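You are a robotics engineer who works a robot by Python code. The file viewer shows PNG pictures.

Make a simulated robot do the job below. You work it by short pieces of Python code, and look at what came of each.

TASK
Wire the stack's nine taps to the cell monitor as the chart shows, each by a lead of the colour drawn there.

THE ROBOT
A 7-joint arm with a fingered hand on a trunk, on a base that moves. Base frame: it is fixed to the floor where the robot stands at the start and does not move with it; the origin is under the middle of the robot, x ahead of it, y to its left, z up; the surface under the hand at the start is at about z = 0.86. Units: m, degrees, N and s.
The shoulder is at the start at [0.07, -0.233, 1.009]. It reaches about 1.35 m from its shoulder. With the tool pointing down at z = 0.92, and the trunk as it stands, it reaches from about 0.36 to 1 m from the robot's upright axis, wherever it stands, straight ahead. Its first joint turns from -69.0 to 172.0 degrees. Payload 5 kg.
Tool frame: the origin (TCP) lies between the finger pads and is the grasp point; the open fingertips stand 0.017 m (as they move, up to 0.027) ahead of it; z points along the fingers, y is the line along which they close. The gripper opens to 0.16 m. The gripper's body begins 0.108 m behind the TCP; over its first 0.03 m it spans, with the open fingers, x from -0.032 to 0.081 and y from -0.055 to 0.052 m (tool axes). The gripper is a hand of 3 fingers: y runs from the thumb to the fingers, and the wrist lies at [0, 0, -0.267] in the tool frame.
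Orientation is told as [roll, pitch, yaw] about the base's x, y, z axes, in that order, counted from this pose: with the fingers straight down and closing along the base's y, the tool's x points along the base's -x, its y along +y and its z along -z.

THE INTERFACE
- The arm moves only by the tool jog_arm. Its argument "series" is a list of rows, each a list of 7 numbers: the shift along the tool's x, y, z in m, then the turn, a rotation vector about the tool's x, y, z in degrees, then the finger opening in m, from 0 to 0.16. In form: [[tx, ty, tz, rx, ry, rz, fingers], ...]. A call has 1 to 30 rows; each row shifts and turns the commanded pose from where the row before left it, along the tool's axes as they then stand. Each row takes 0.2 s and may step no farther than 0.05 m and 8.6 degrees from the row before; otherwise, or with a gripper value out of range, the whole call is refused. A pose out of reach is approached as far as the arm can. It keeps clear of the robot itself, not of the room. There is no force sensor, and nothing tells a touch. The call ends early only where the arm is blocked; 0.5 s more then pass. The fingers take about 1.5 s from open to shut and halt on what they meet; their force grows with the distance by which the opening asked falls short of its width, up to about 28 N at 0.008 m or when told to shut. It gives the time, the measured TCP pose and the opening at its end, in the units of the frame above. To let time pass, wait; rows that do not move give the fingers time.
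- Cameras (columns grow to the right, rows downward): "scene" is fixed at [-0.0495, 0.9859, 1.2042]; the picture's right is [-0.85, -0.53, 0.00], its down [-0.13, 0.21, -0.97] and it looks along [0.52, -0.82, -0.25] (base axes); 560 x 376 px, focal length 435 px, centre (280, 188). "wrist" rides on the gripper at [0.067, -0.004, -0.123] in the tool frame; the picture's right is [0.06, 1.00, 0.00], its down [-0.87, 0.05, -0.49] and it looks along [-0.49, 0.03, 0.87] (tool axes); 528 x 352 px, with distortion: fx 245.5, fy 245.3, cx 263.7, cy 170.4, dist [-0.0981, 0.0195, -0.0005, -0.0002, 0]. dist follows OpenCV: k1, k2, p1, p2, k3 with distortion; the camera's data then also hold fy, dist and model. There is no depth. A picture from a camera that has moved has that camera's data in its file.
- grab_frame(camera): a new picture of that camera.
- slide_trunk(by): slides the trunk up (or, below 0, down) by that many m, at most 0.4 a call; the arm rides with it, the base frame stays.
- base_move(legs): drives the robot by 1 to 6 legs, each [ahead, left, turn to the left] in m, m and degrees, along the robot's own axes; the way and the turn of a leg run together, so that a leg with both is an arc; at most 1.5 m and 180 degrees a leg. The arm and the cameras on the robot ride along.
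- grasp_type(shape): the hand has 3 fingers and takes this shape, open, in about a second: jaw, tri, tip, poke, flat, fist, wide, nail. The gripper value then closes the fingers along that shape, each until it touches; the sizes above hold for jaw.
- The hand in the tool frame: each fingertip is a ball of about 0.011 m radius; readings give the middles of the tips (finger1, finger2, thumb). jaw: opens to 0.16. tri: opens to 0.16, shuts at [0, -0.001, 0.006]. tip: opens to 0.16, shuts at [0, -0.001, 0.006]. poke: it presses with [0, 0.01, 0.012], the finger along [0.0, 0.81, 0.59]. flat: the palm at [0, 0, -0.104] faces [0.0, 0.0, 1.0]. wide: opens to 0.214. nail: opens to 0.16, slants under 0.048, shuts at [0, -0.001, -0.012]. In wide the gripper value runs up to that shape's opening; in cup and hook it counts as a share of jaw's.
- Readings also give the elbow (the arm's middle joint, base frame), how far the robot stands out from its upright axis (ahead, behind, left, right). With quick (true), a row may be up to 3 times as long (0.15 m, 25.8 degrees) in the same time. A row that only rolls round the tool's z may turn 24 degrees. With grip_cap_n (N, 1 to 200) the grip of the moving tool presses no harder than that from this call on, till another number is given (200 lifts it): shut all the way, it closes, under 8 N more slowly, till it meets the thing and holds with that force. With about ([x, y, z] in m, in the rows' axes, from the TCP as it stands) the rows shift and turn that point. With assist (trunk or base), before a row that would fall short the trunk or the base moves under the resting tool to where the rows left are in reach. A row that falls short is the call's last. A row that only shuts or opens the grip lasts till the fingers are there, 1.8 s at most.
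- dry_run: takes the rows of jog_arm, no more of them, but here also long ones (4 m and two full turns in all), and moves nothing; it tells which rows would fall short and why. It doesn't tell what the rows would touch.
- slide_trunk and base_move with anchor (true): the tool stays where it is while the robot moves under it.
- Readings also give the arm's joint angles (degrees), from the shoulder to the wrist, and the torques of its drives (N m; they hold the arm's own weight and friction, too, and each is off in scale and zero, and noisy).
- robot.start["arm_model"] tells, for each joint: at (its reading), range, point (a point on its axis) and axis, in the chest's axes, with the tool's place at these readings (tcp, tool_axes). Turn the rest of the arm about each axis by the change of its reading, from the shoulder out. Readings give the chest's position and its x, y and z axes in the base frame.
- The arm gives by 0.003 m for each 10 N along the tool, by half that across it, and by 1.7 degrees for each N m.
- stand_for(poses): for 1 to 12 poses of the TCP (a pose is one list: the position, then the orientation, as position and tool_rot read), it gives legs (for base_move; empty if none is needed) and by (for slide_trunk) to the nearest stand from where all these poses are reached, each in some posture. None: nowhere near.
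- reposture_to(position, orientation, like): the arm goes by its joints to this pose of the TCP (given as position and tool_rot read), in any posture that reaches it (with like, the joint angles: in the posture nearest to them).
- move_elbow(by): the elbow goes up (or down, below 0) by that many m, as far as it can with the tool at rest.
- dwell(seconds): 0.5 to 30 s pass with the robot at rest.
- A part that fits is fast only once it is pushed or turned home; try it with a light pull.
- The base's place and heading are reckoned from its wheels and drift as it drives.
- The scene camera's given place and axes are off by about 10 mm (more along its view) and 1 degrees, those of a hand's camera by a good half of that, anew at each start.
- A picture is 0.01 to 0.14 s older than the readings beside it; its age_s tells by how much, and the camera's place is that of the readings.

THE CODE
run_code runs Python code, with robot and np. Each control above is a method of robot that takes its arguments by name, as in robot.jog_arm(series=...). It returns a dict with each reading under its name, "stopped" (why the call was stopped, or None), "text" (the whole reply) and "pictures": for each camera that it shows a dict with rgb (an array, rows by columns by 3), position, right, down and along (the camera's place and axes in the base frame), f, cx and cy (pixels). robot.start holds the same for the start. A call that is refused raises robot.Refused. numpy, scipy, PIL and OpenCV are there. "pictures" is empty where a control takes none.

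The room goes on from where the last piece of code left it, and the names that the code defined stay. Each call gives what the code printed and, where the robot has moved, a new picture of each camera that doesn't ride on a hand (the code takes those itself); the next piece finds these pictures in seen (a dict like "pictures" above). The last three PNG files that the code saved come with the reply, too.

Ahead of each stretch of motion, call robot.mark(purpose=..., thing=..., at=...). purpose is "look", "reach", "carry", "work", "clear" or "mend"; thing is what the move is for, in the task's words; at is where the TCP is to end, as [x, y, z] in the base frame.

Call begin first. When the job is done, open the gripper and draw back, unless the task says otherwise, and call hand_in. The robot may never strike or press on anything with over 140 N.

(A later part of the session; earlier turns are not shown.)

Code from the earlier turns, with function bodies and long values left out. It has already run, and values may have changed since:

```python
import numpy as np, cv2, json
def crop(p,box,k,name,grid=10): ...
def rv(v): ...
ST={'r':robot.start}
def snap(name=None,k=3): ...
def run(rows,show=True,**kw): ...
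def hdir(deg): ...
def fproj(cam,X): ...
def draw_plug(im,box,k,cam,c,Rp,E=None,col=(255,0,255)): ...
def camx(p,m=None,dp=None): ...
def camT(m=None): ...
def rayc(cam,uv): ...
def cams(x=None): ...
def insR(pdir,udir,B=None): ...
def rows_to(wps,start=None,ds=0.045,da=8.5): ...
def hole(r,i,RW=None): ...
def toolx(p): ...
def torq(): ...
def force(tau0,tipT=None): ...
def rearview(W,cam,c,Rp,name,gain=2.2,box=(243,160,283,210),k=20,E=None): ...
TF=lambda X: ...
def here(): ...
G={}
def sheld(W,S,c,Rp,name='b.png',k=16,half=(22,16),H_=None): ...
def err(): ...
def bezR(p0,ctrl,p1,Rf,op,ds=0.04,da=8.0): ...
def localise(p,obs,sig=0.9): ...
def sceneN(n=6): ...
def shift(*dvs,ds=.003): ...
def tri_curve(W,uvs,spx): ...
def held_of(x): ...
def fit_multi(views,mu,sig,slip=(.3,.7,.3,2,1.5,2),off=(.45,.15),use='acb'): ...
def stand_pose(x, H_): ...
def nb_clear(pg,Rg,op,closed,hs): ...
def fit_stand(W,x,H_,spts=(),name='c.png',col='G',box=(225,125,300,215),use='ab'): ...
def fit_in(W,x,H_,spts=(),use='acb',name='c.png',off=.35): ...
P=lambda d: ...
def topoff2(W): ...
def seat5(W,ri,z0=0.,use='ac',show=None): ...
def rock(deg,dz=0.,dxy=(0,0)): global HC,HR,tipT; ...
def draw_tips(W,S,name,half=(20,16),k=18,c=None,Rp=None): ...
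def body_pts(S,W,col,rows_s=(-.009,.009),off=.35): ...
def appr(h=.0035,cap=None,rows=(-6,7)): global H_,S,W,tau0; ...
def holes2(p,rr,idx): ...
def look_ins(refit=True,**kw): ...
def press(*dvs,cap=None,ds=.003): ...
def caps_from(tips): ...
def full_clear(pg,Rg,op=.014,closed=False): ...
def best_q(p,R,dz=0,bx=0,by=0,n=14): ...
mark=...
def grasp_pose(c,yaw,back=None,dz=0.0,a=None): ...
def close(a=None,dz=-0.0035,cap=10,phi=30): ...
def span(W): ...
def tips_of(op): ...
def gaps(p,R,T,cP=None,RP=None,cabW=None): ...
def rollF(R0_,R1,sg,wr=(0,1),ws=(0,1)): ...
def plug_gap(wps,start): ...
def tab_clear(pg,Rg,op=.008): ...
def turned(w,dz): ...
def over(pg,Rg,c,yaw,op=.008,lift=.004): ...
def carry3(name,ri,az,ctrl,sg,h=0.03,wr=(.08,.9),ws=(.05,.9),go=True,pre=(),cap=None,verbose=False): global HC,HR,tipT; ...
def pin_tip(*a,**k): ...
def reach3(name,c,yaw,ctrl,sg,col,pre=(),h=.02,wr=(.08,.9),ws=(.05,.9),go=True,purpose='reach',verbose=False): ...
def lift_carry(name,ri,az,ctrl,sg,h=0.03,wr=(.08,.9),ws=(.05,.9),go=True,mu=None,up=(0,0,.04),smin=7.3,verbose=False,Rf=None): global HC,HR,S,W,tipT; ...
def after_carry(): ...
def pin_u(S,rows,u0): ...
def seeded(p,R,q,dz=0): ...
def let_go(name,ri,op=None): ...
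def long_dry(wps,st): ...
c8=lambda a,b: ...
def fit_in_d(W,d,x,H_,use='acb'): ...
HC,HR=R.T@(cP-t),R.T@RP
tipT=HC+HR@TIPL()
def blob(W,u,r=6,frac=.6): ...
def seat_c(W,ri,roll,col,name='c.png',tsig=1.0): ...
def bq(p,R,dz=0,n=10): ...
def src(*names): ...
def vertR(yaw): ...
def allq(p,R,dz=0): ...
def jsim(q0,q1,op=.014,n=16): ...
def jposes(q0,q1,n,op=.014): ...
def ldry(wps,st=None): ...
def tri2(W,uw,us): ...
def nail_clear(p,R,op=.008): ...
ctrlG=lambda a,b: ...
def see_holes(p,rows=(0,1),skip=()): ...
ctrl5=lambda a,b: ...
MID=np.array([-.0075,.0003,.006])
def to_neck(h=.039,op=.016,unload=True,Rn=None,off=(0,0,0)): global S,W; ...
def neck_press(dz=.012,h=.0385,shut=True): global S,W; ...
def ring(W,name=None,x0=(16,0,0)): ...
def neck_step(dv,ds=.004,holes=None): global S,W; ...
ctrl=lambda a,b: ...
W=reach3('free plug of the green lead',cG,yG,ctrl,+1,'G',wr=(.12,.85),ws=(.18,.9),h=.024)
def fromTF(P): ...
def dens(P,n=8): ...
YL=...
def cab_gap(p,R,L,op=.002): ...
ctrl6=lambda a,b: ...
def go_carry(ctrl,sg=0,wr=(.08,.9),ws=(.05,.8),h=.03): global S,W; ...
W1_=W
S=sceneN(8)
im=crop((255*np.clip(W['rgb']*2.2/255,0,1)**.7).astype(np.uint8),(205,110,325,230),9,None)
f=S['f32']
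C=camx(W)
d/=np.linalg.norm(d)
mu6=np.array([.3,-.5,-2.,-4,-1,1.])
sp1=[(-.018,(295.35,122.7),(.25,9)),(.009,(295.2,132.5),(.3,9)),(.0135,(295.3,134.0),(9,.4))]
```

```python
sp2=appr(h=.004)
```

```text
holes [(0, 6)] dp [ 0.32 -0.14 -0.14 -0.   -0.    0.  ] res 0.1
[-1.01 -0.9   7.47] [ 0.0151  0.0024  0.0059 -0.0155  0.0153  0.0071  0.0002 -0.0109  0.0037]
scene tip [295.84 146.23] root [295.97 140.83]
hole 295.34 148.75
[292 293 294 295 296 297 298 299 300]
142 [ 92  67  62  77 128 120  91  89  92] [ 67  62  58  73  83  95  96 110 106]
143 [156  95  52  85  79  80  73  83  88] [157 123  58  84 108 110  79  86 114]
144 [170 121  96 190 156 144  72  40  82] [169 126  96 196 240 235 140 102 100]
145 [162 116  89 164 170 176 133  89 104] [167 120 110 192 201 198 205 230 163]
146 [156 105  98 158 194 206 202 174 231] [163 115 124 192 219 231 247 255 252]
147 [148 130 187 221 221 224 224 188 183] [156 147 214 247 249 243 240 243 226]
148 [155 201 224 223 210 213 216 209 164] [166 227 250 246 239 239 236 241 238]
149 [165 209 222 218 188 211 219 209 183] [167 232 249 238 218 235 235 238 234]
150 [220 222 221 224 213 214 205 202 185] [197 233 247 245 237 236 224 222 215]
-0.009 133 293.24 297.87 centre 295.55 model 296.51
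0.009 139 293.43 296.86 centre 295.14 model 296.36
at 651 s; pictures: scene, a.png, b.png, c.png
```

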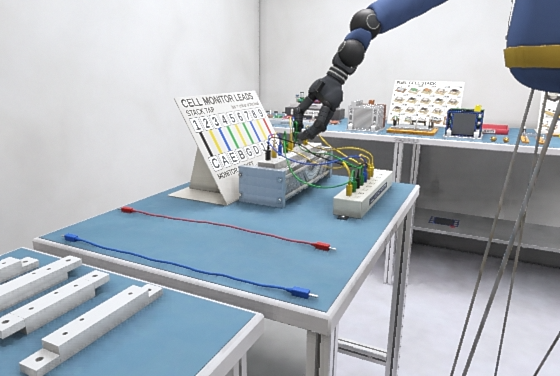

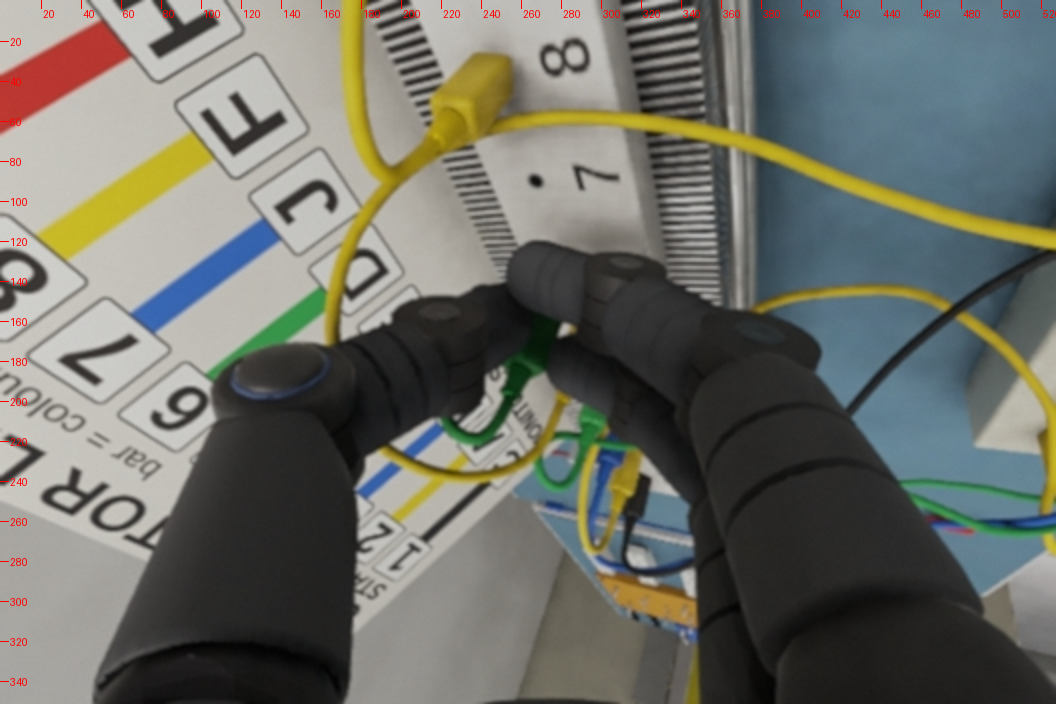

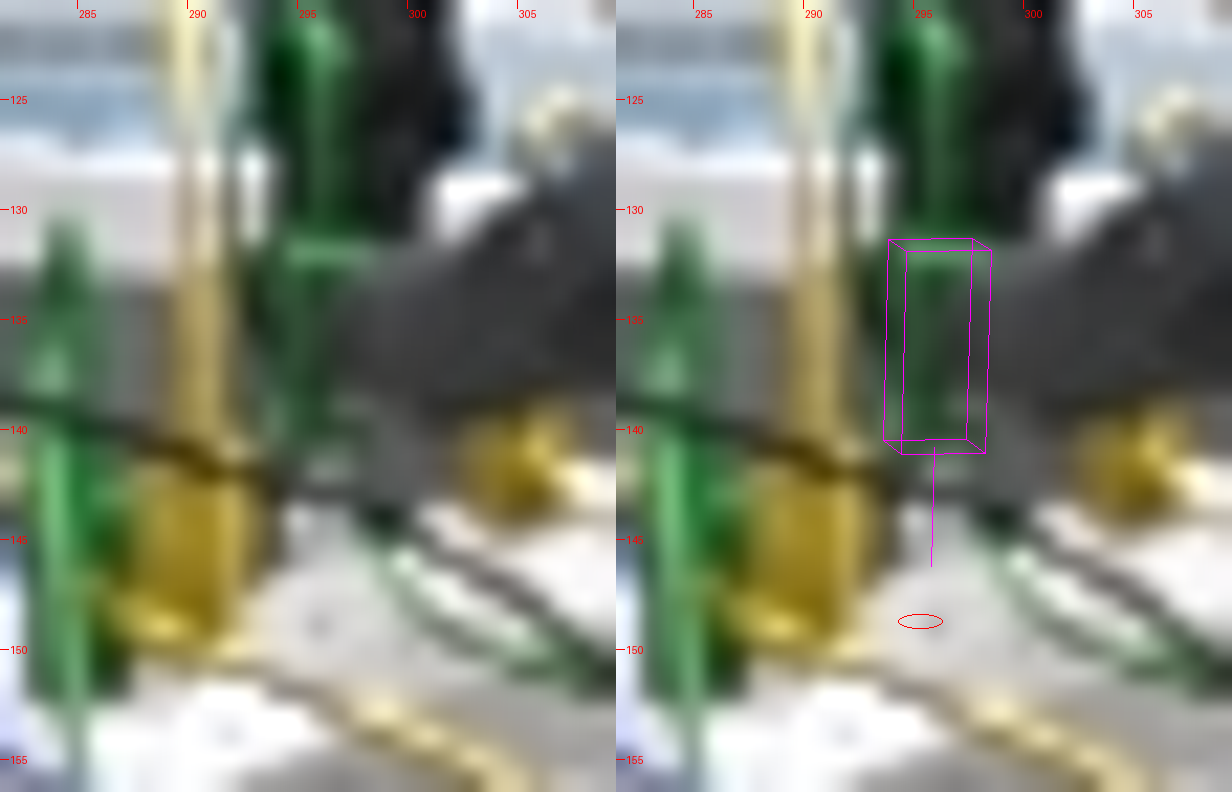

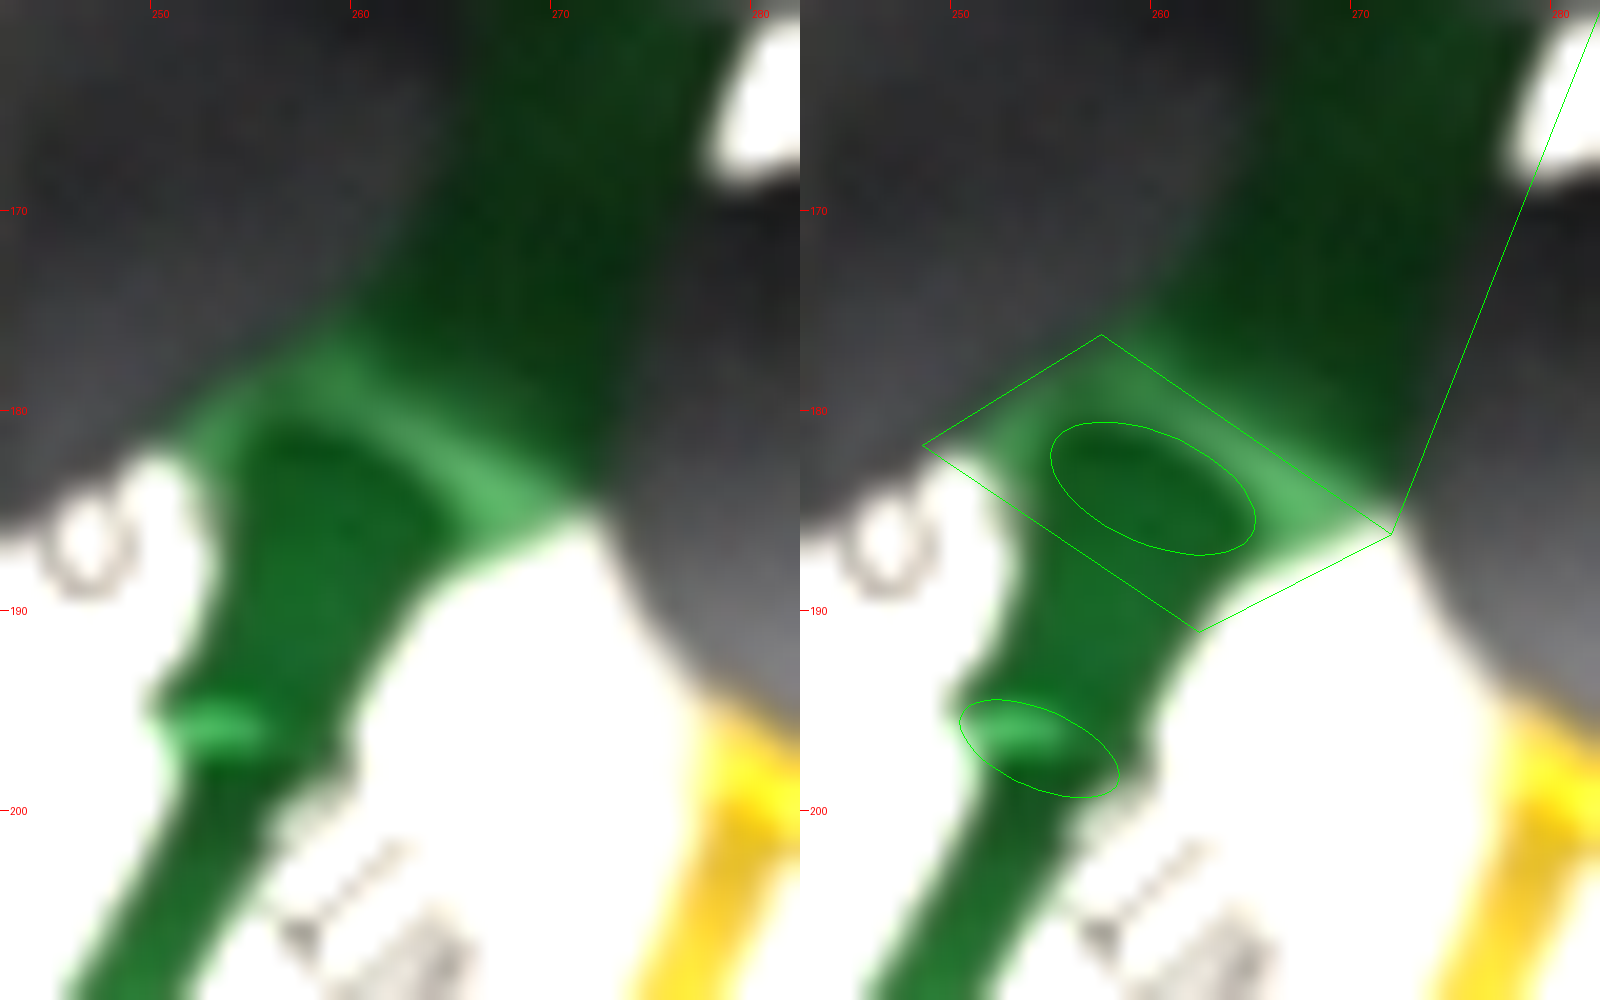

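```python
sp2=[(-.019,(296.1,129.5),(.2,9)),(-.0135,(296.2,131.9),(.3,.35)),(.025,(295.8,144.7),(.25,9))]
for use in('acrb','abr'): fit_multi([(W1_,sp1),(W,sp2)],mu6,[1.5,1.5,1.5,6,4,4],off=(.1,.12),use=use)
e=err()*1e3; print(span(W),[fproj(cams(),hole(0,i))[0].round(2) for i in(5,6)])
mark('work','green plug into tap 6',here()[0]-[0,0,.023]); tau0=torq(); W=shift([-e[0],-e[1],-(e[2]-1.5)],[0,0,-5.7])
```

```text
[[ 0.2 -1.7 -3.9 -5.6 -0.  -1.9]
 [ 0.2 -1.7 -4.  -5.5 -0.2 -1.4]] off 0.06 tip-hole [-0.77 -0.66  7.32] +- [0.6 1.1 0.4]
[[ 0.3 -1.9 -4.  -5.1 -0.2 -1.2]
 [ 0.3 -1.8 -4.1 -5.  -0.4 -1.1]] off 0.07 tip-hole [-0.67 -0.78  7.23] +- [0.6 1.2 0.4]
([266.19, 273.89], 7.7) [array([295.34, 148.75]), array([300.17, 146.83])]
holes [(0, 6)] dp [-0.44 -0.29 -0.68 -0.    0.   -0.  ] res 0.1
tip-hole [ 2.04 -0.55 -3.95] F [ 0.6  1.  -0.9] tips y [ 0.0024  0.016  -0.0109]
scene tip [294.82 149.97] root [294.95 144.61]
scene hole [295.34 148.75]
at 653 s; pictures: scene, b.png, c.png
```

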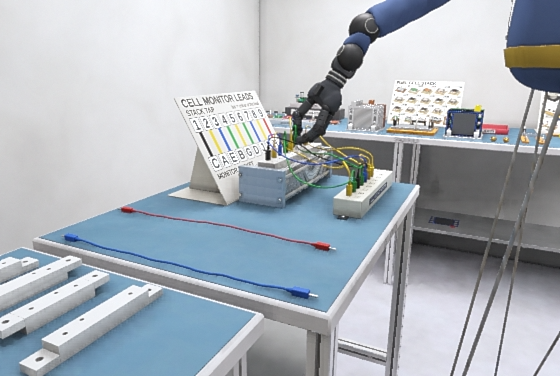

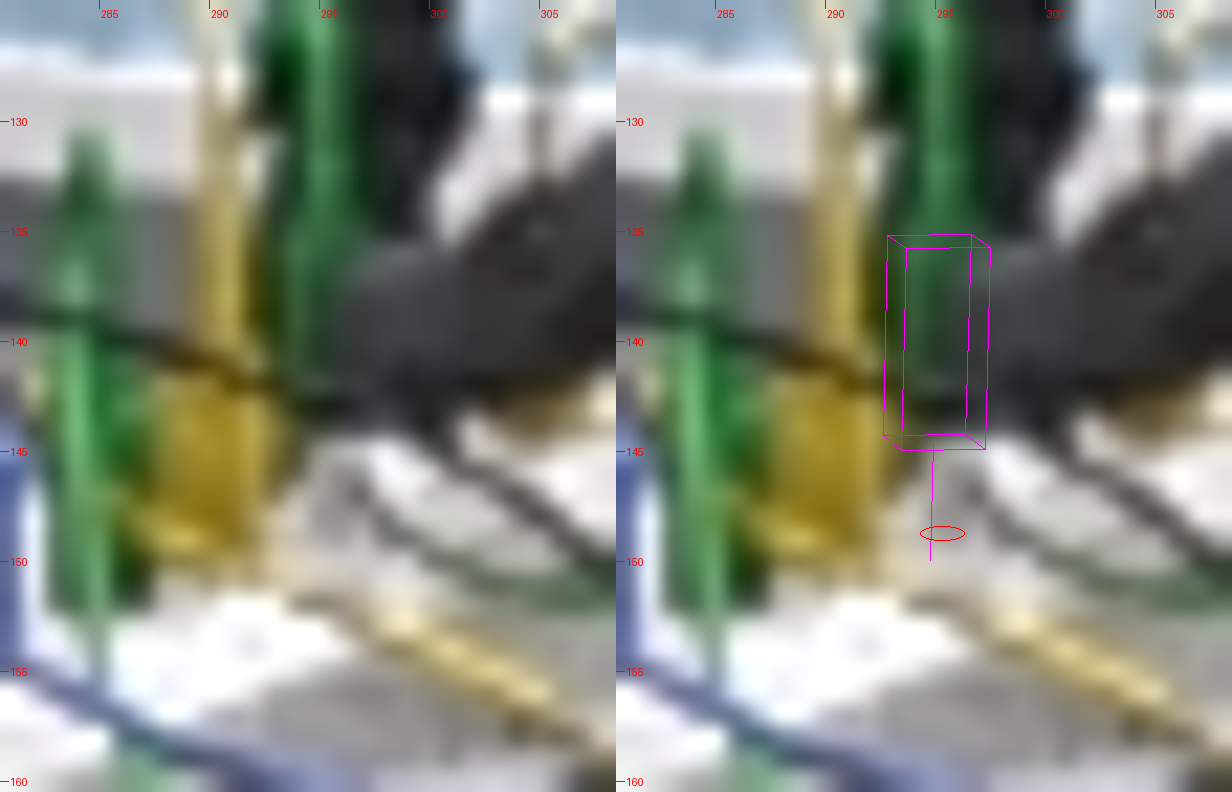

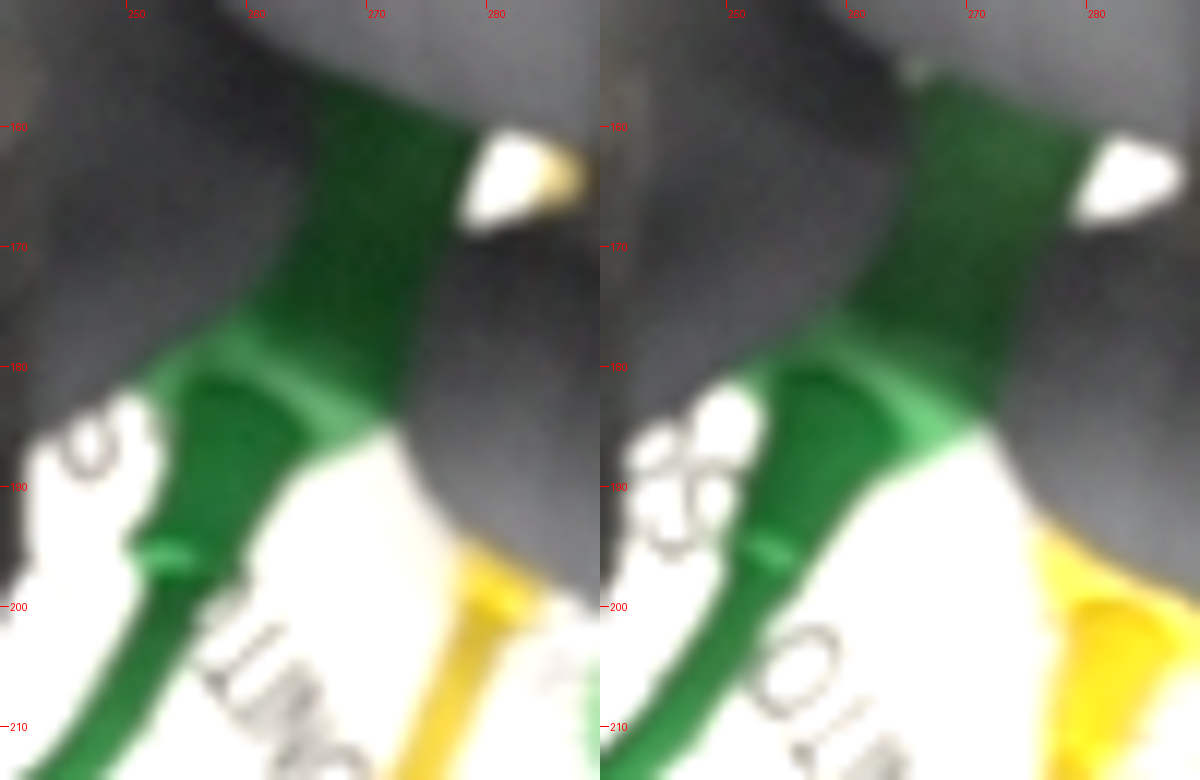

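```python
W,o=press([-1.5,.4,-2.5],[0,0,-8],cap=200); t,R=toolx(W); print('tip heights',((t+np.array(ST['r']['fingertips'])@R.T)[:,2]-G['H'][2]).round(4),span(W)); crop(W,(170,60,400,260),5,'a.png')
```

```text
holes [(0, 6)] dp [ 0.3  -0.22 -0.23 -0.   -0.    0.  ] res 0.1
tip-hole [  0.94   0.9  -12.33] F [0.  1.2 8.2] tips y [-0.0001  0.0142 -0.0087]
scene tip [294.84 152.89] root [294.99 147.54]
scene hole [295.34 148.75]
top off xy, proud [0.13 1.43 4.36] slip in picture [ 0.54 -0.8 ]
tip heights [0.0159 0.0228 0.0268] ([269.62, 273.7], 4.08)
at 654 s; pictures: scene, b.png, c.png, a.png
```

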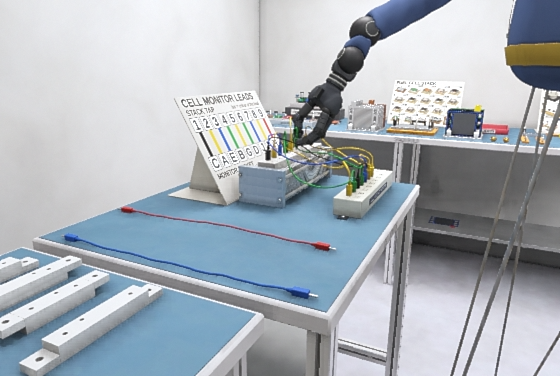

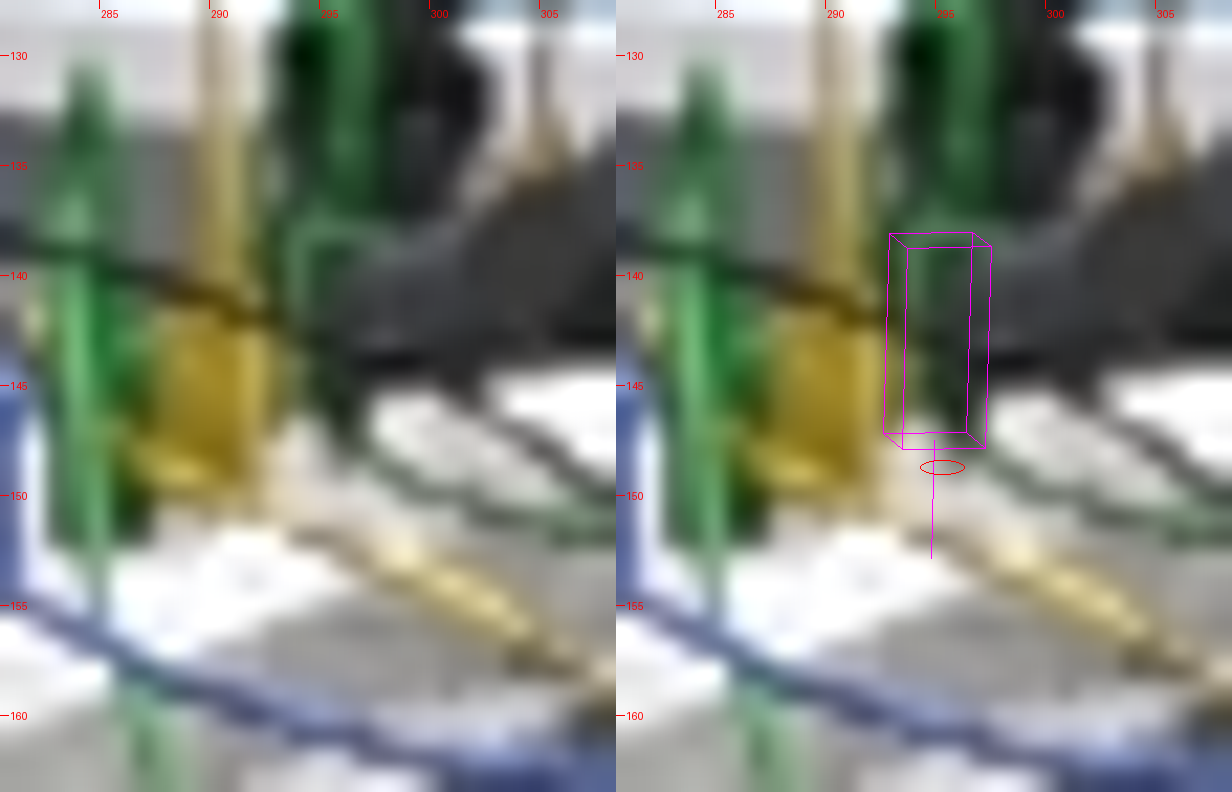

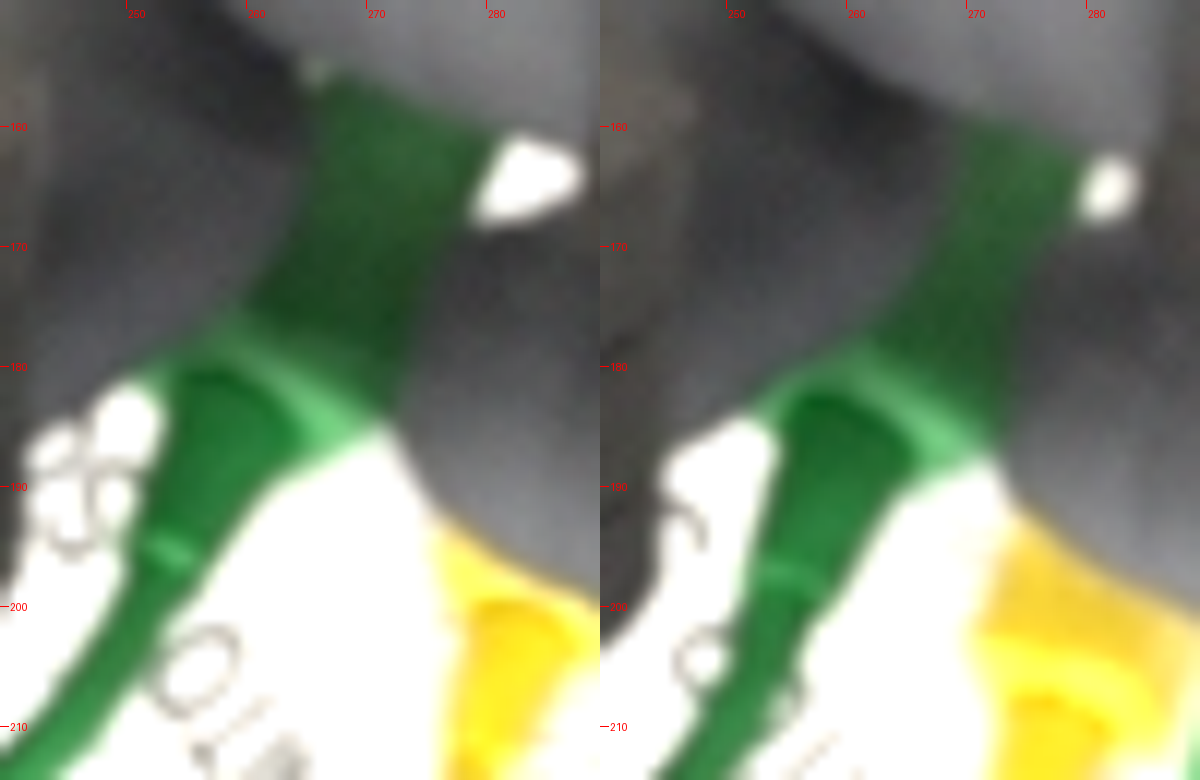

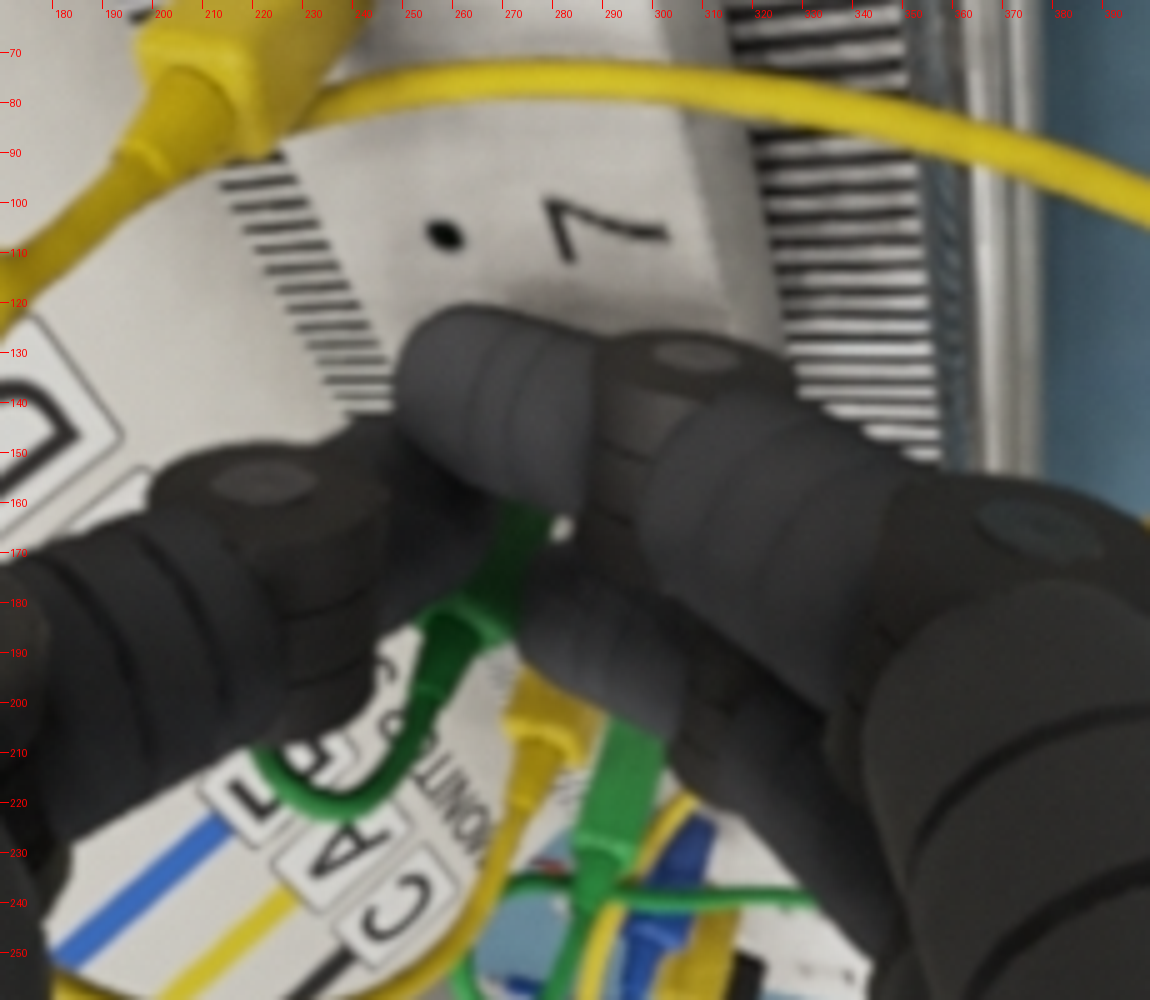

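```python
mark('work','green plug into tap 6',G['H']+[0,0,.035]); W=to_neck(h=.041,op=.019)
u=fproj(cams(),G['H'])[0].round().astype(int); S=sceneN(6); crop((255*np.clip(S['f32']*1.2/255,0,1)**.8).astype(np.uint8),(u[0]-22,u[1]-34,u[0]+26,u[1]+8),20,'b.png',grid=5)
box=(215,85,345,215); im=crop((255*np.clip(W['rgb']*1.4/255,0,1)**.8).astype(np.uint8),box,8,None); draw_plug(im,np.array(box),8,camx(W),*stand_pose(np.array([11,0,0,-45,0,0,0.]),G['H'])); im.save('c.png')
```

```text
shift [ 1.3  5.9 16.5]
holes [(0, 6)] dp [-0.2   0.16 -0.19 -0.    0.   -0.  ] res 0.0
mid-hole [-1.4 -1.4 41. ] F [ 1.3  0.2 -1.4]
at 656 s; pictures: scene, a.png, b.png, c.png
```

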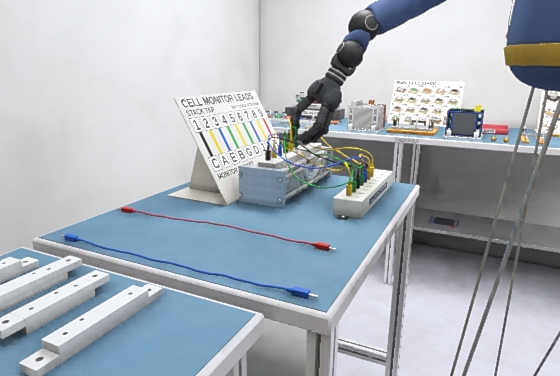

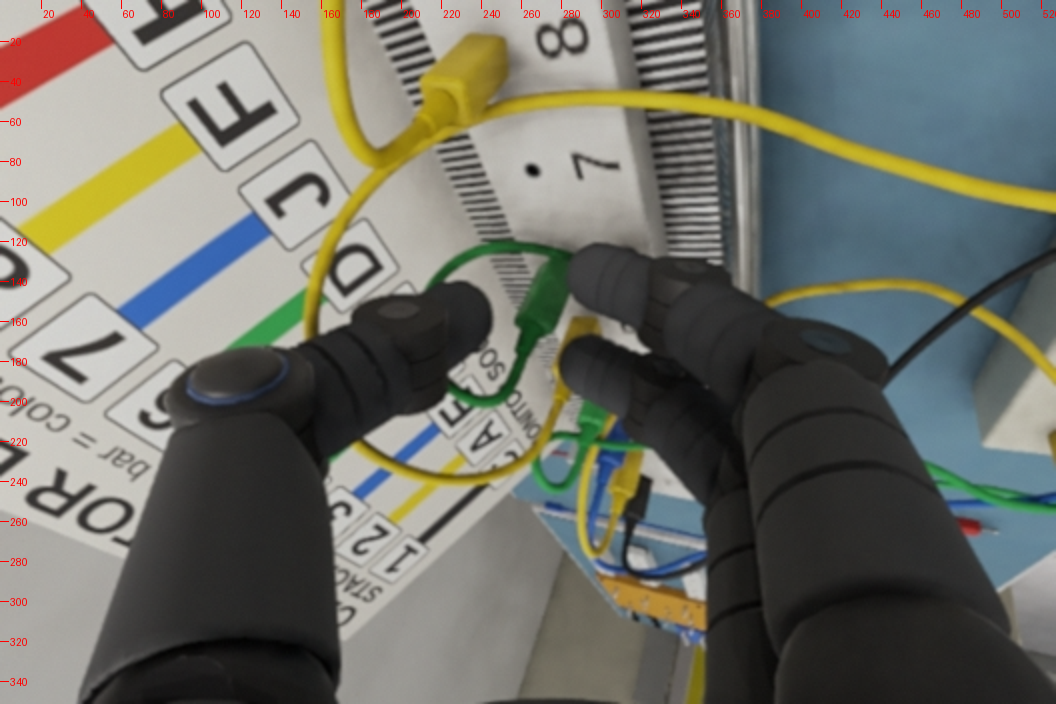

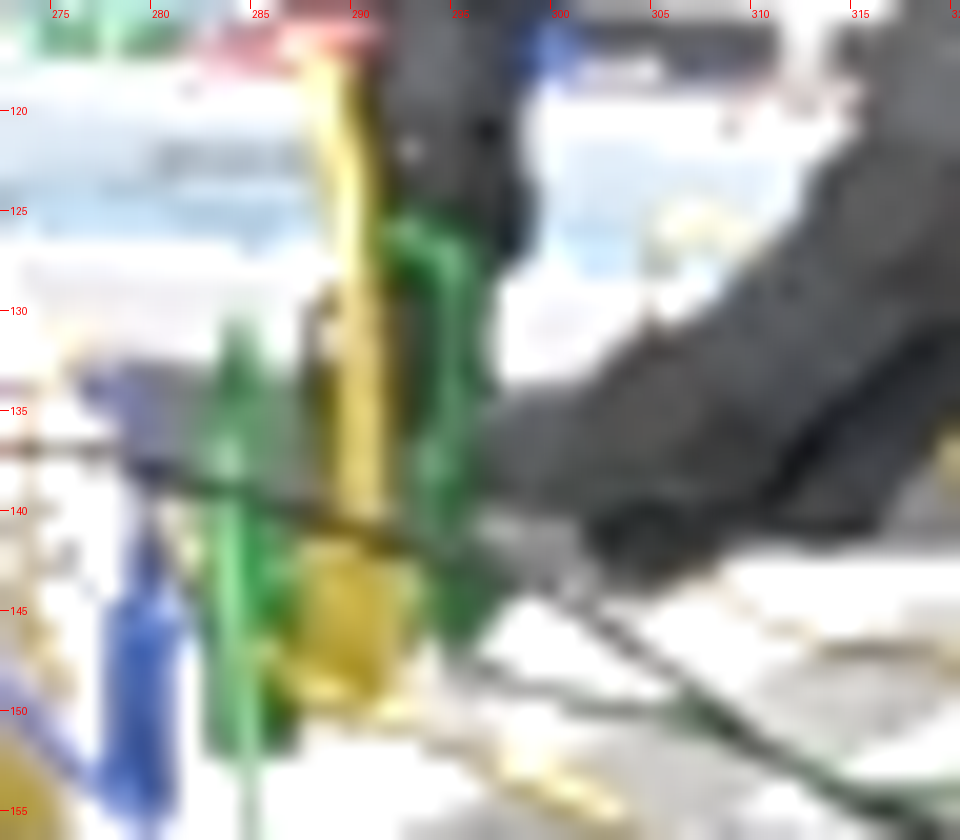

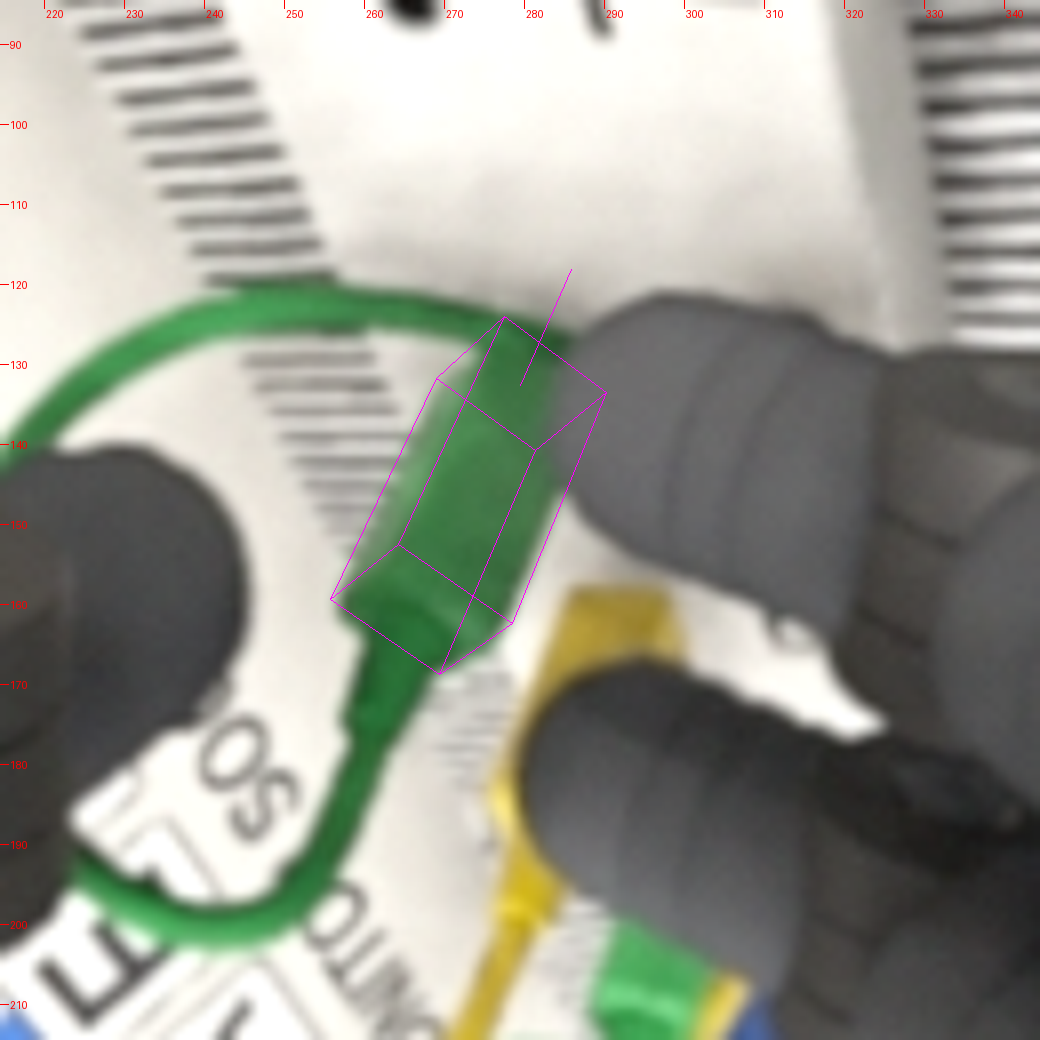

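```python
t,R=here()
def neckpose(daz,h): Rn=rv([0,0,np.radians(daz)])@R0n; return G['H']+[0,0,h]-Rn@MID,Rn
R0n=R.copy()
for daz in(35,25,15,0,-15,-25,-35,-45):
    print(-135+daz,[full_clear(*neckpose(daz,h),.002)['plugs'] for h in(.041,.035)],full_clear(*neckpose(daz,.041),.016)['plugs'],cab_gap(*neckpose(daz,.041),YL,.016)[:2],bq(*neckpose(daz,.041))[0])
tri_curve(W,[(250,122),(230,127),(215,141),(223,195),(243,201)],[(295.5,131),(294.5,127.5),(292,126),(289.5,129),(288.5,135),(290,142),(293,146),(296,147.5)])
tri_curve(W,[(465,232),(500,247)],[(308,150.3),(315,153.5),(330,153.5),(345,161),(357,167)])
```

```text
-100 [19, 17] 22 (-12, 2) 39
-110 [17, 15] 19 (-10, 2) 36
-120 [15, 13] 16 (-5, 2) 33
-135 [12, 10] 12 (4, 2) 28
-150 [9, 8] 8 (9, 1) 25
-160 [7, 6] 5 (6, 1) 23
-170 [3, 2] 1 (2, 1) 23
-180 [0, -2] -4 (-2, 1) 23
(250, 122) [0.017 0.193 0.978] 0.1
(230, 127) [0.027 0.198 0.988] 0.1
(215, 141) [0.031 0.199 1.003] 0.1
(223, 195) [0.015 0.186 1.035] 0.0
(243, 201) [0.005 0.178 1.033] 0.1
(465, 232) [-0.13   0.087  0.984] 0.2
(500, 247) [-0.158  0.069  0.983] 0.1
at 656 s; pictures: none, as the robot has not moved
```

```python
mark('mend','green plug in tap 6, turned to free its cable',G['H']+[0,0,.04]); t,R=here()
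w=[(*neckpose(6.5,.041),.016),(*neckpose(13,.041),.012),(*neckpose(13,.041),0.0)]+[(*neckpose(a,.041),0.0) for a in(8,1,-7,-15,-22,-27)]
r=run(rows_to(w,start=(t,R),da=8.5),False,grip_cap_n=200); W=snap('a.png',2); localise(W,see_holes(W)); t,R=toolx(W); T=np.array(r['fingertips'])
print('tips-hole',((t+T@R.T-G['H'])*1e3).round(1).tolist(),'mid',((t+R@MID-G['H'])*1e3).round(1),'op',r['opening'])
u=fproj(cams(),G['H'])[0].round().astype(int); S=sceneN(6); crop((255*np.clip(S['f32']*1.2/255,0,1)**.8).astype(np.uint8),(u[0]-22,u[1]-34,u[0]+26,u[1]+8),20,'b.png',grid=5)
box=(205,85,335,215); im=crop((255*np.clip(W['rgb']*1.6/255,0,1)**.8).astype(np.uint8),box,8,None); draw_plug(im,np.array(box),8,camx(W),*stand_pose(np.array([11,0,0,-85,0,0,0.]),G['H'])); im.save('c.png')
```

```text
holes [(0, 6)] dp [ 0.06  0.71  0.19  0.   -0.    0.  ] res 0.1
tips-hole [[-11.5, -16.2, 33.6], [-0.5, 11.2, 43.7], [1.3, -9.6, 42.6]] mid [ 0.1  0.9 42. ] op 0.0001
at 659 s; pictures: scene, a.png, b.png, c.png
```

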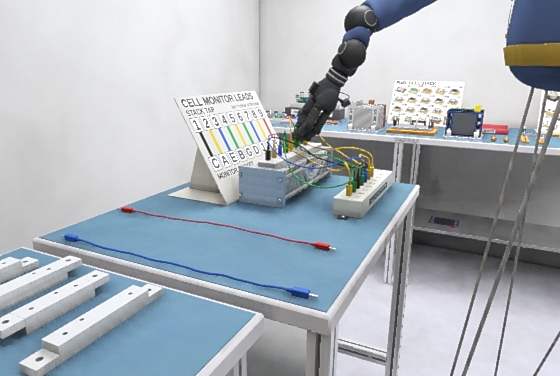

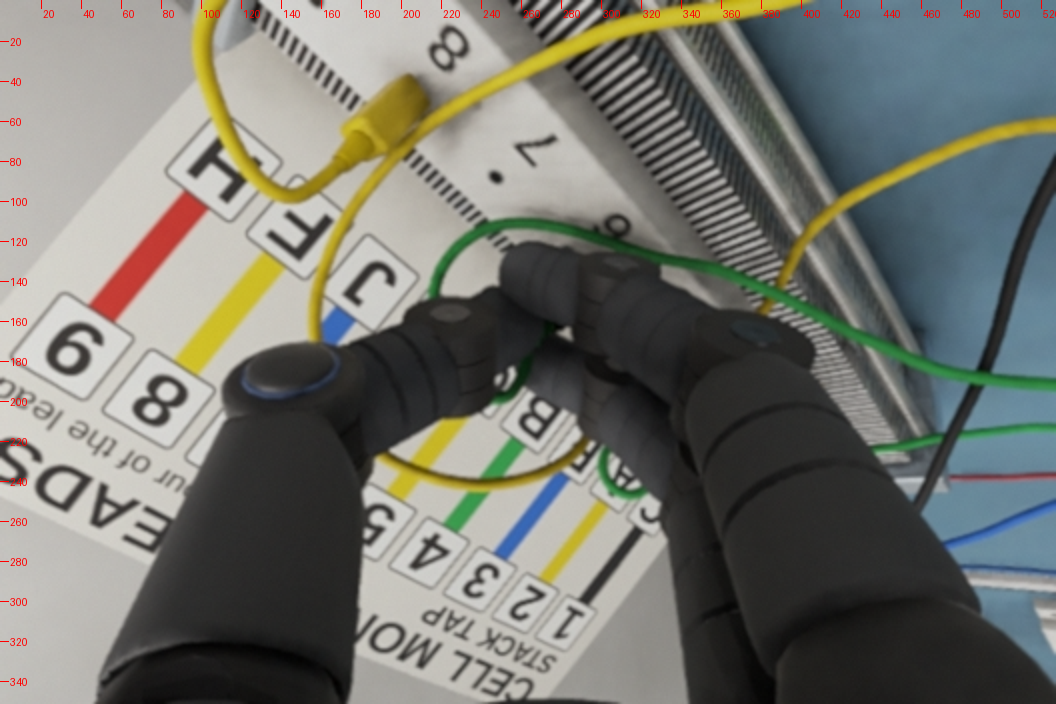

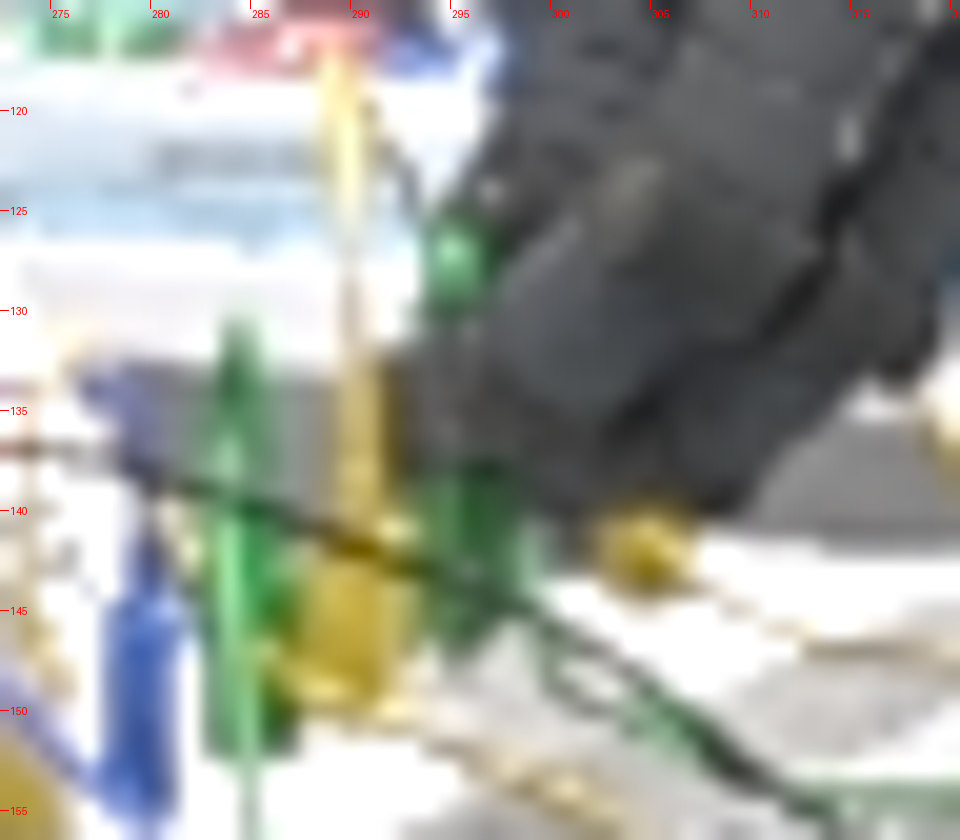

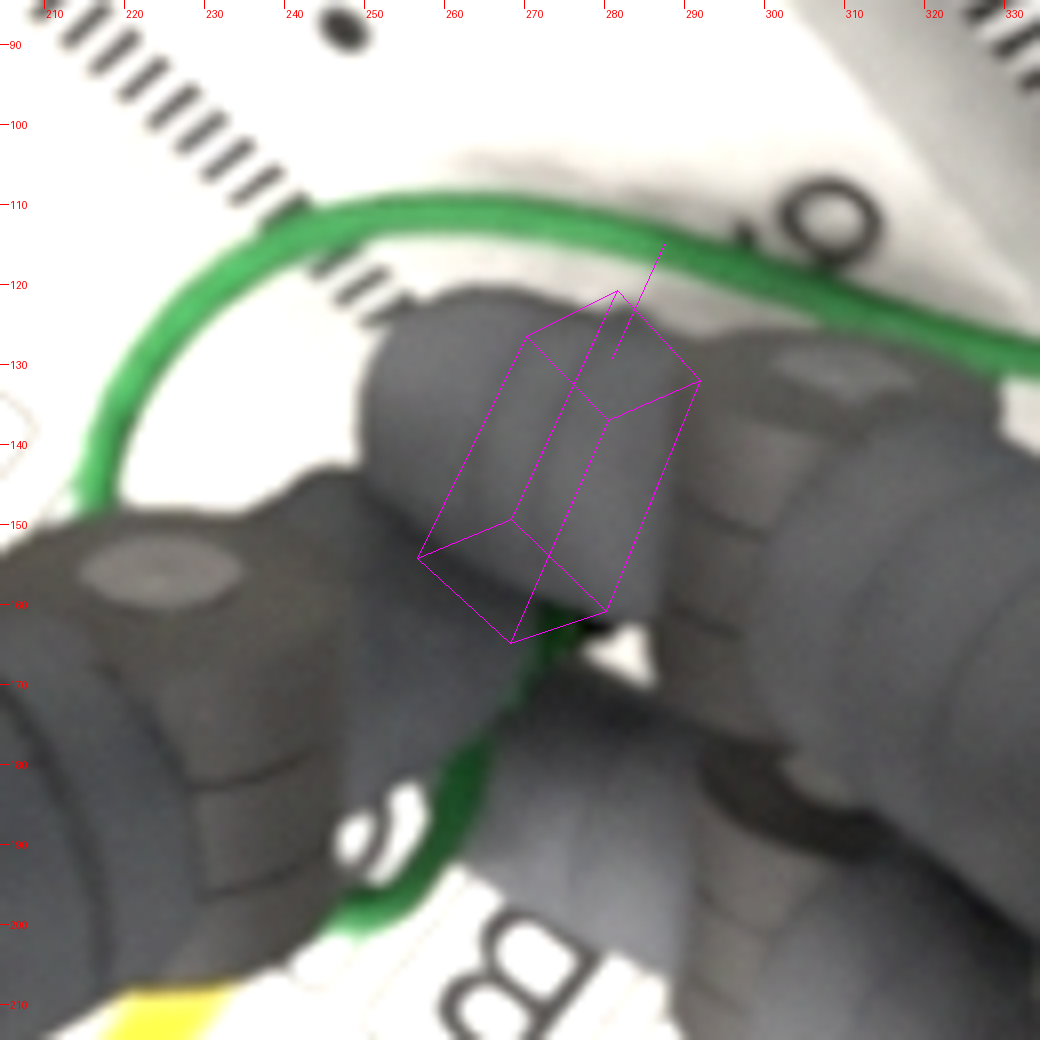

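```python
mark('work','green plug into tap 6',G['H']+[0,0,.035]); tau0=torq()
def neck_step(dv,ds=.004,holes=None):
    global W,S
    t,R=here(); r=run(rows_to([(t+np.array(dv)/1e3,R,0.0,ds)],start=(t,R)),False); W=snap('a.png',2); localise(W,[o for o in see_holes(W) if holes is None or o[1] in holes]); S=sceneN(4); t,R=toolx(W); T=np.array(r['fingertips'])
    print('tips-hole',((t+T@R.T-G['H'])*1e3).round(1).tolist(),'mid',((t+R@MID-G['H'])*1e3).round(1),'F',force(tau0,MID).round(1),'op',r['opening'])
    u=fproj(cams(),G['H'])[0].round().astype(int); crop(S,(u[0]-22,u[1]-34,u[0]+26,u[1]+8),20,'b.png',grid=5)
    box=(215,95,325,205); crop((255*np.clip(W['rgb']*1.8/255,0,1)**.8).astype(np.uint8),box,8,'c.png'); return W
W=neck_step([0,-.6,-16])
```

```text
holes [(0, 6)] dp [-0.23 -0.52 -0.49 -0.    0.   -0.  ] res 0.1
tips-hole [[-10.8, -16.1, 26.8], [1.5, 9.9, 37.7], [1.9, -9.6, 36.0]] mid [ 0.7  0.9 35.5] F [ 2.6  0.8 29.3] op 0.0001
at 660 s; pictures: scene, a.png, b.png, c.png
```

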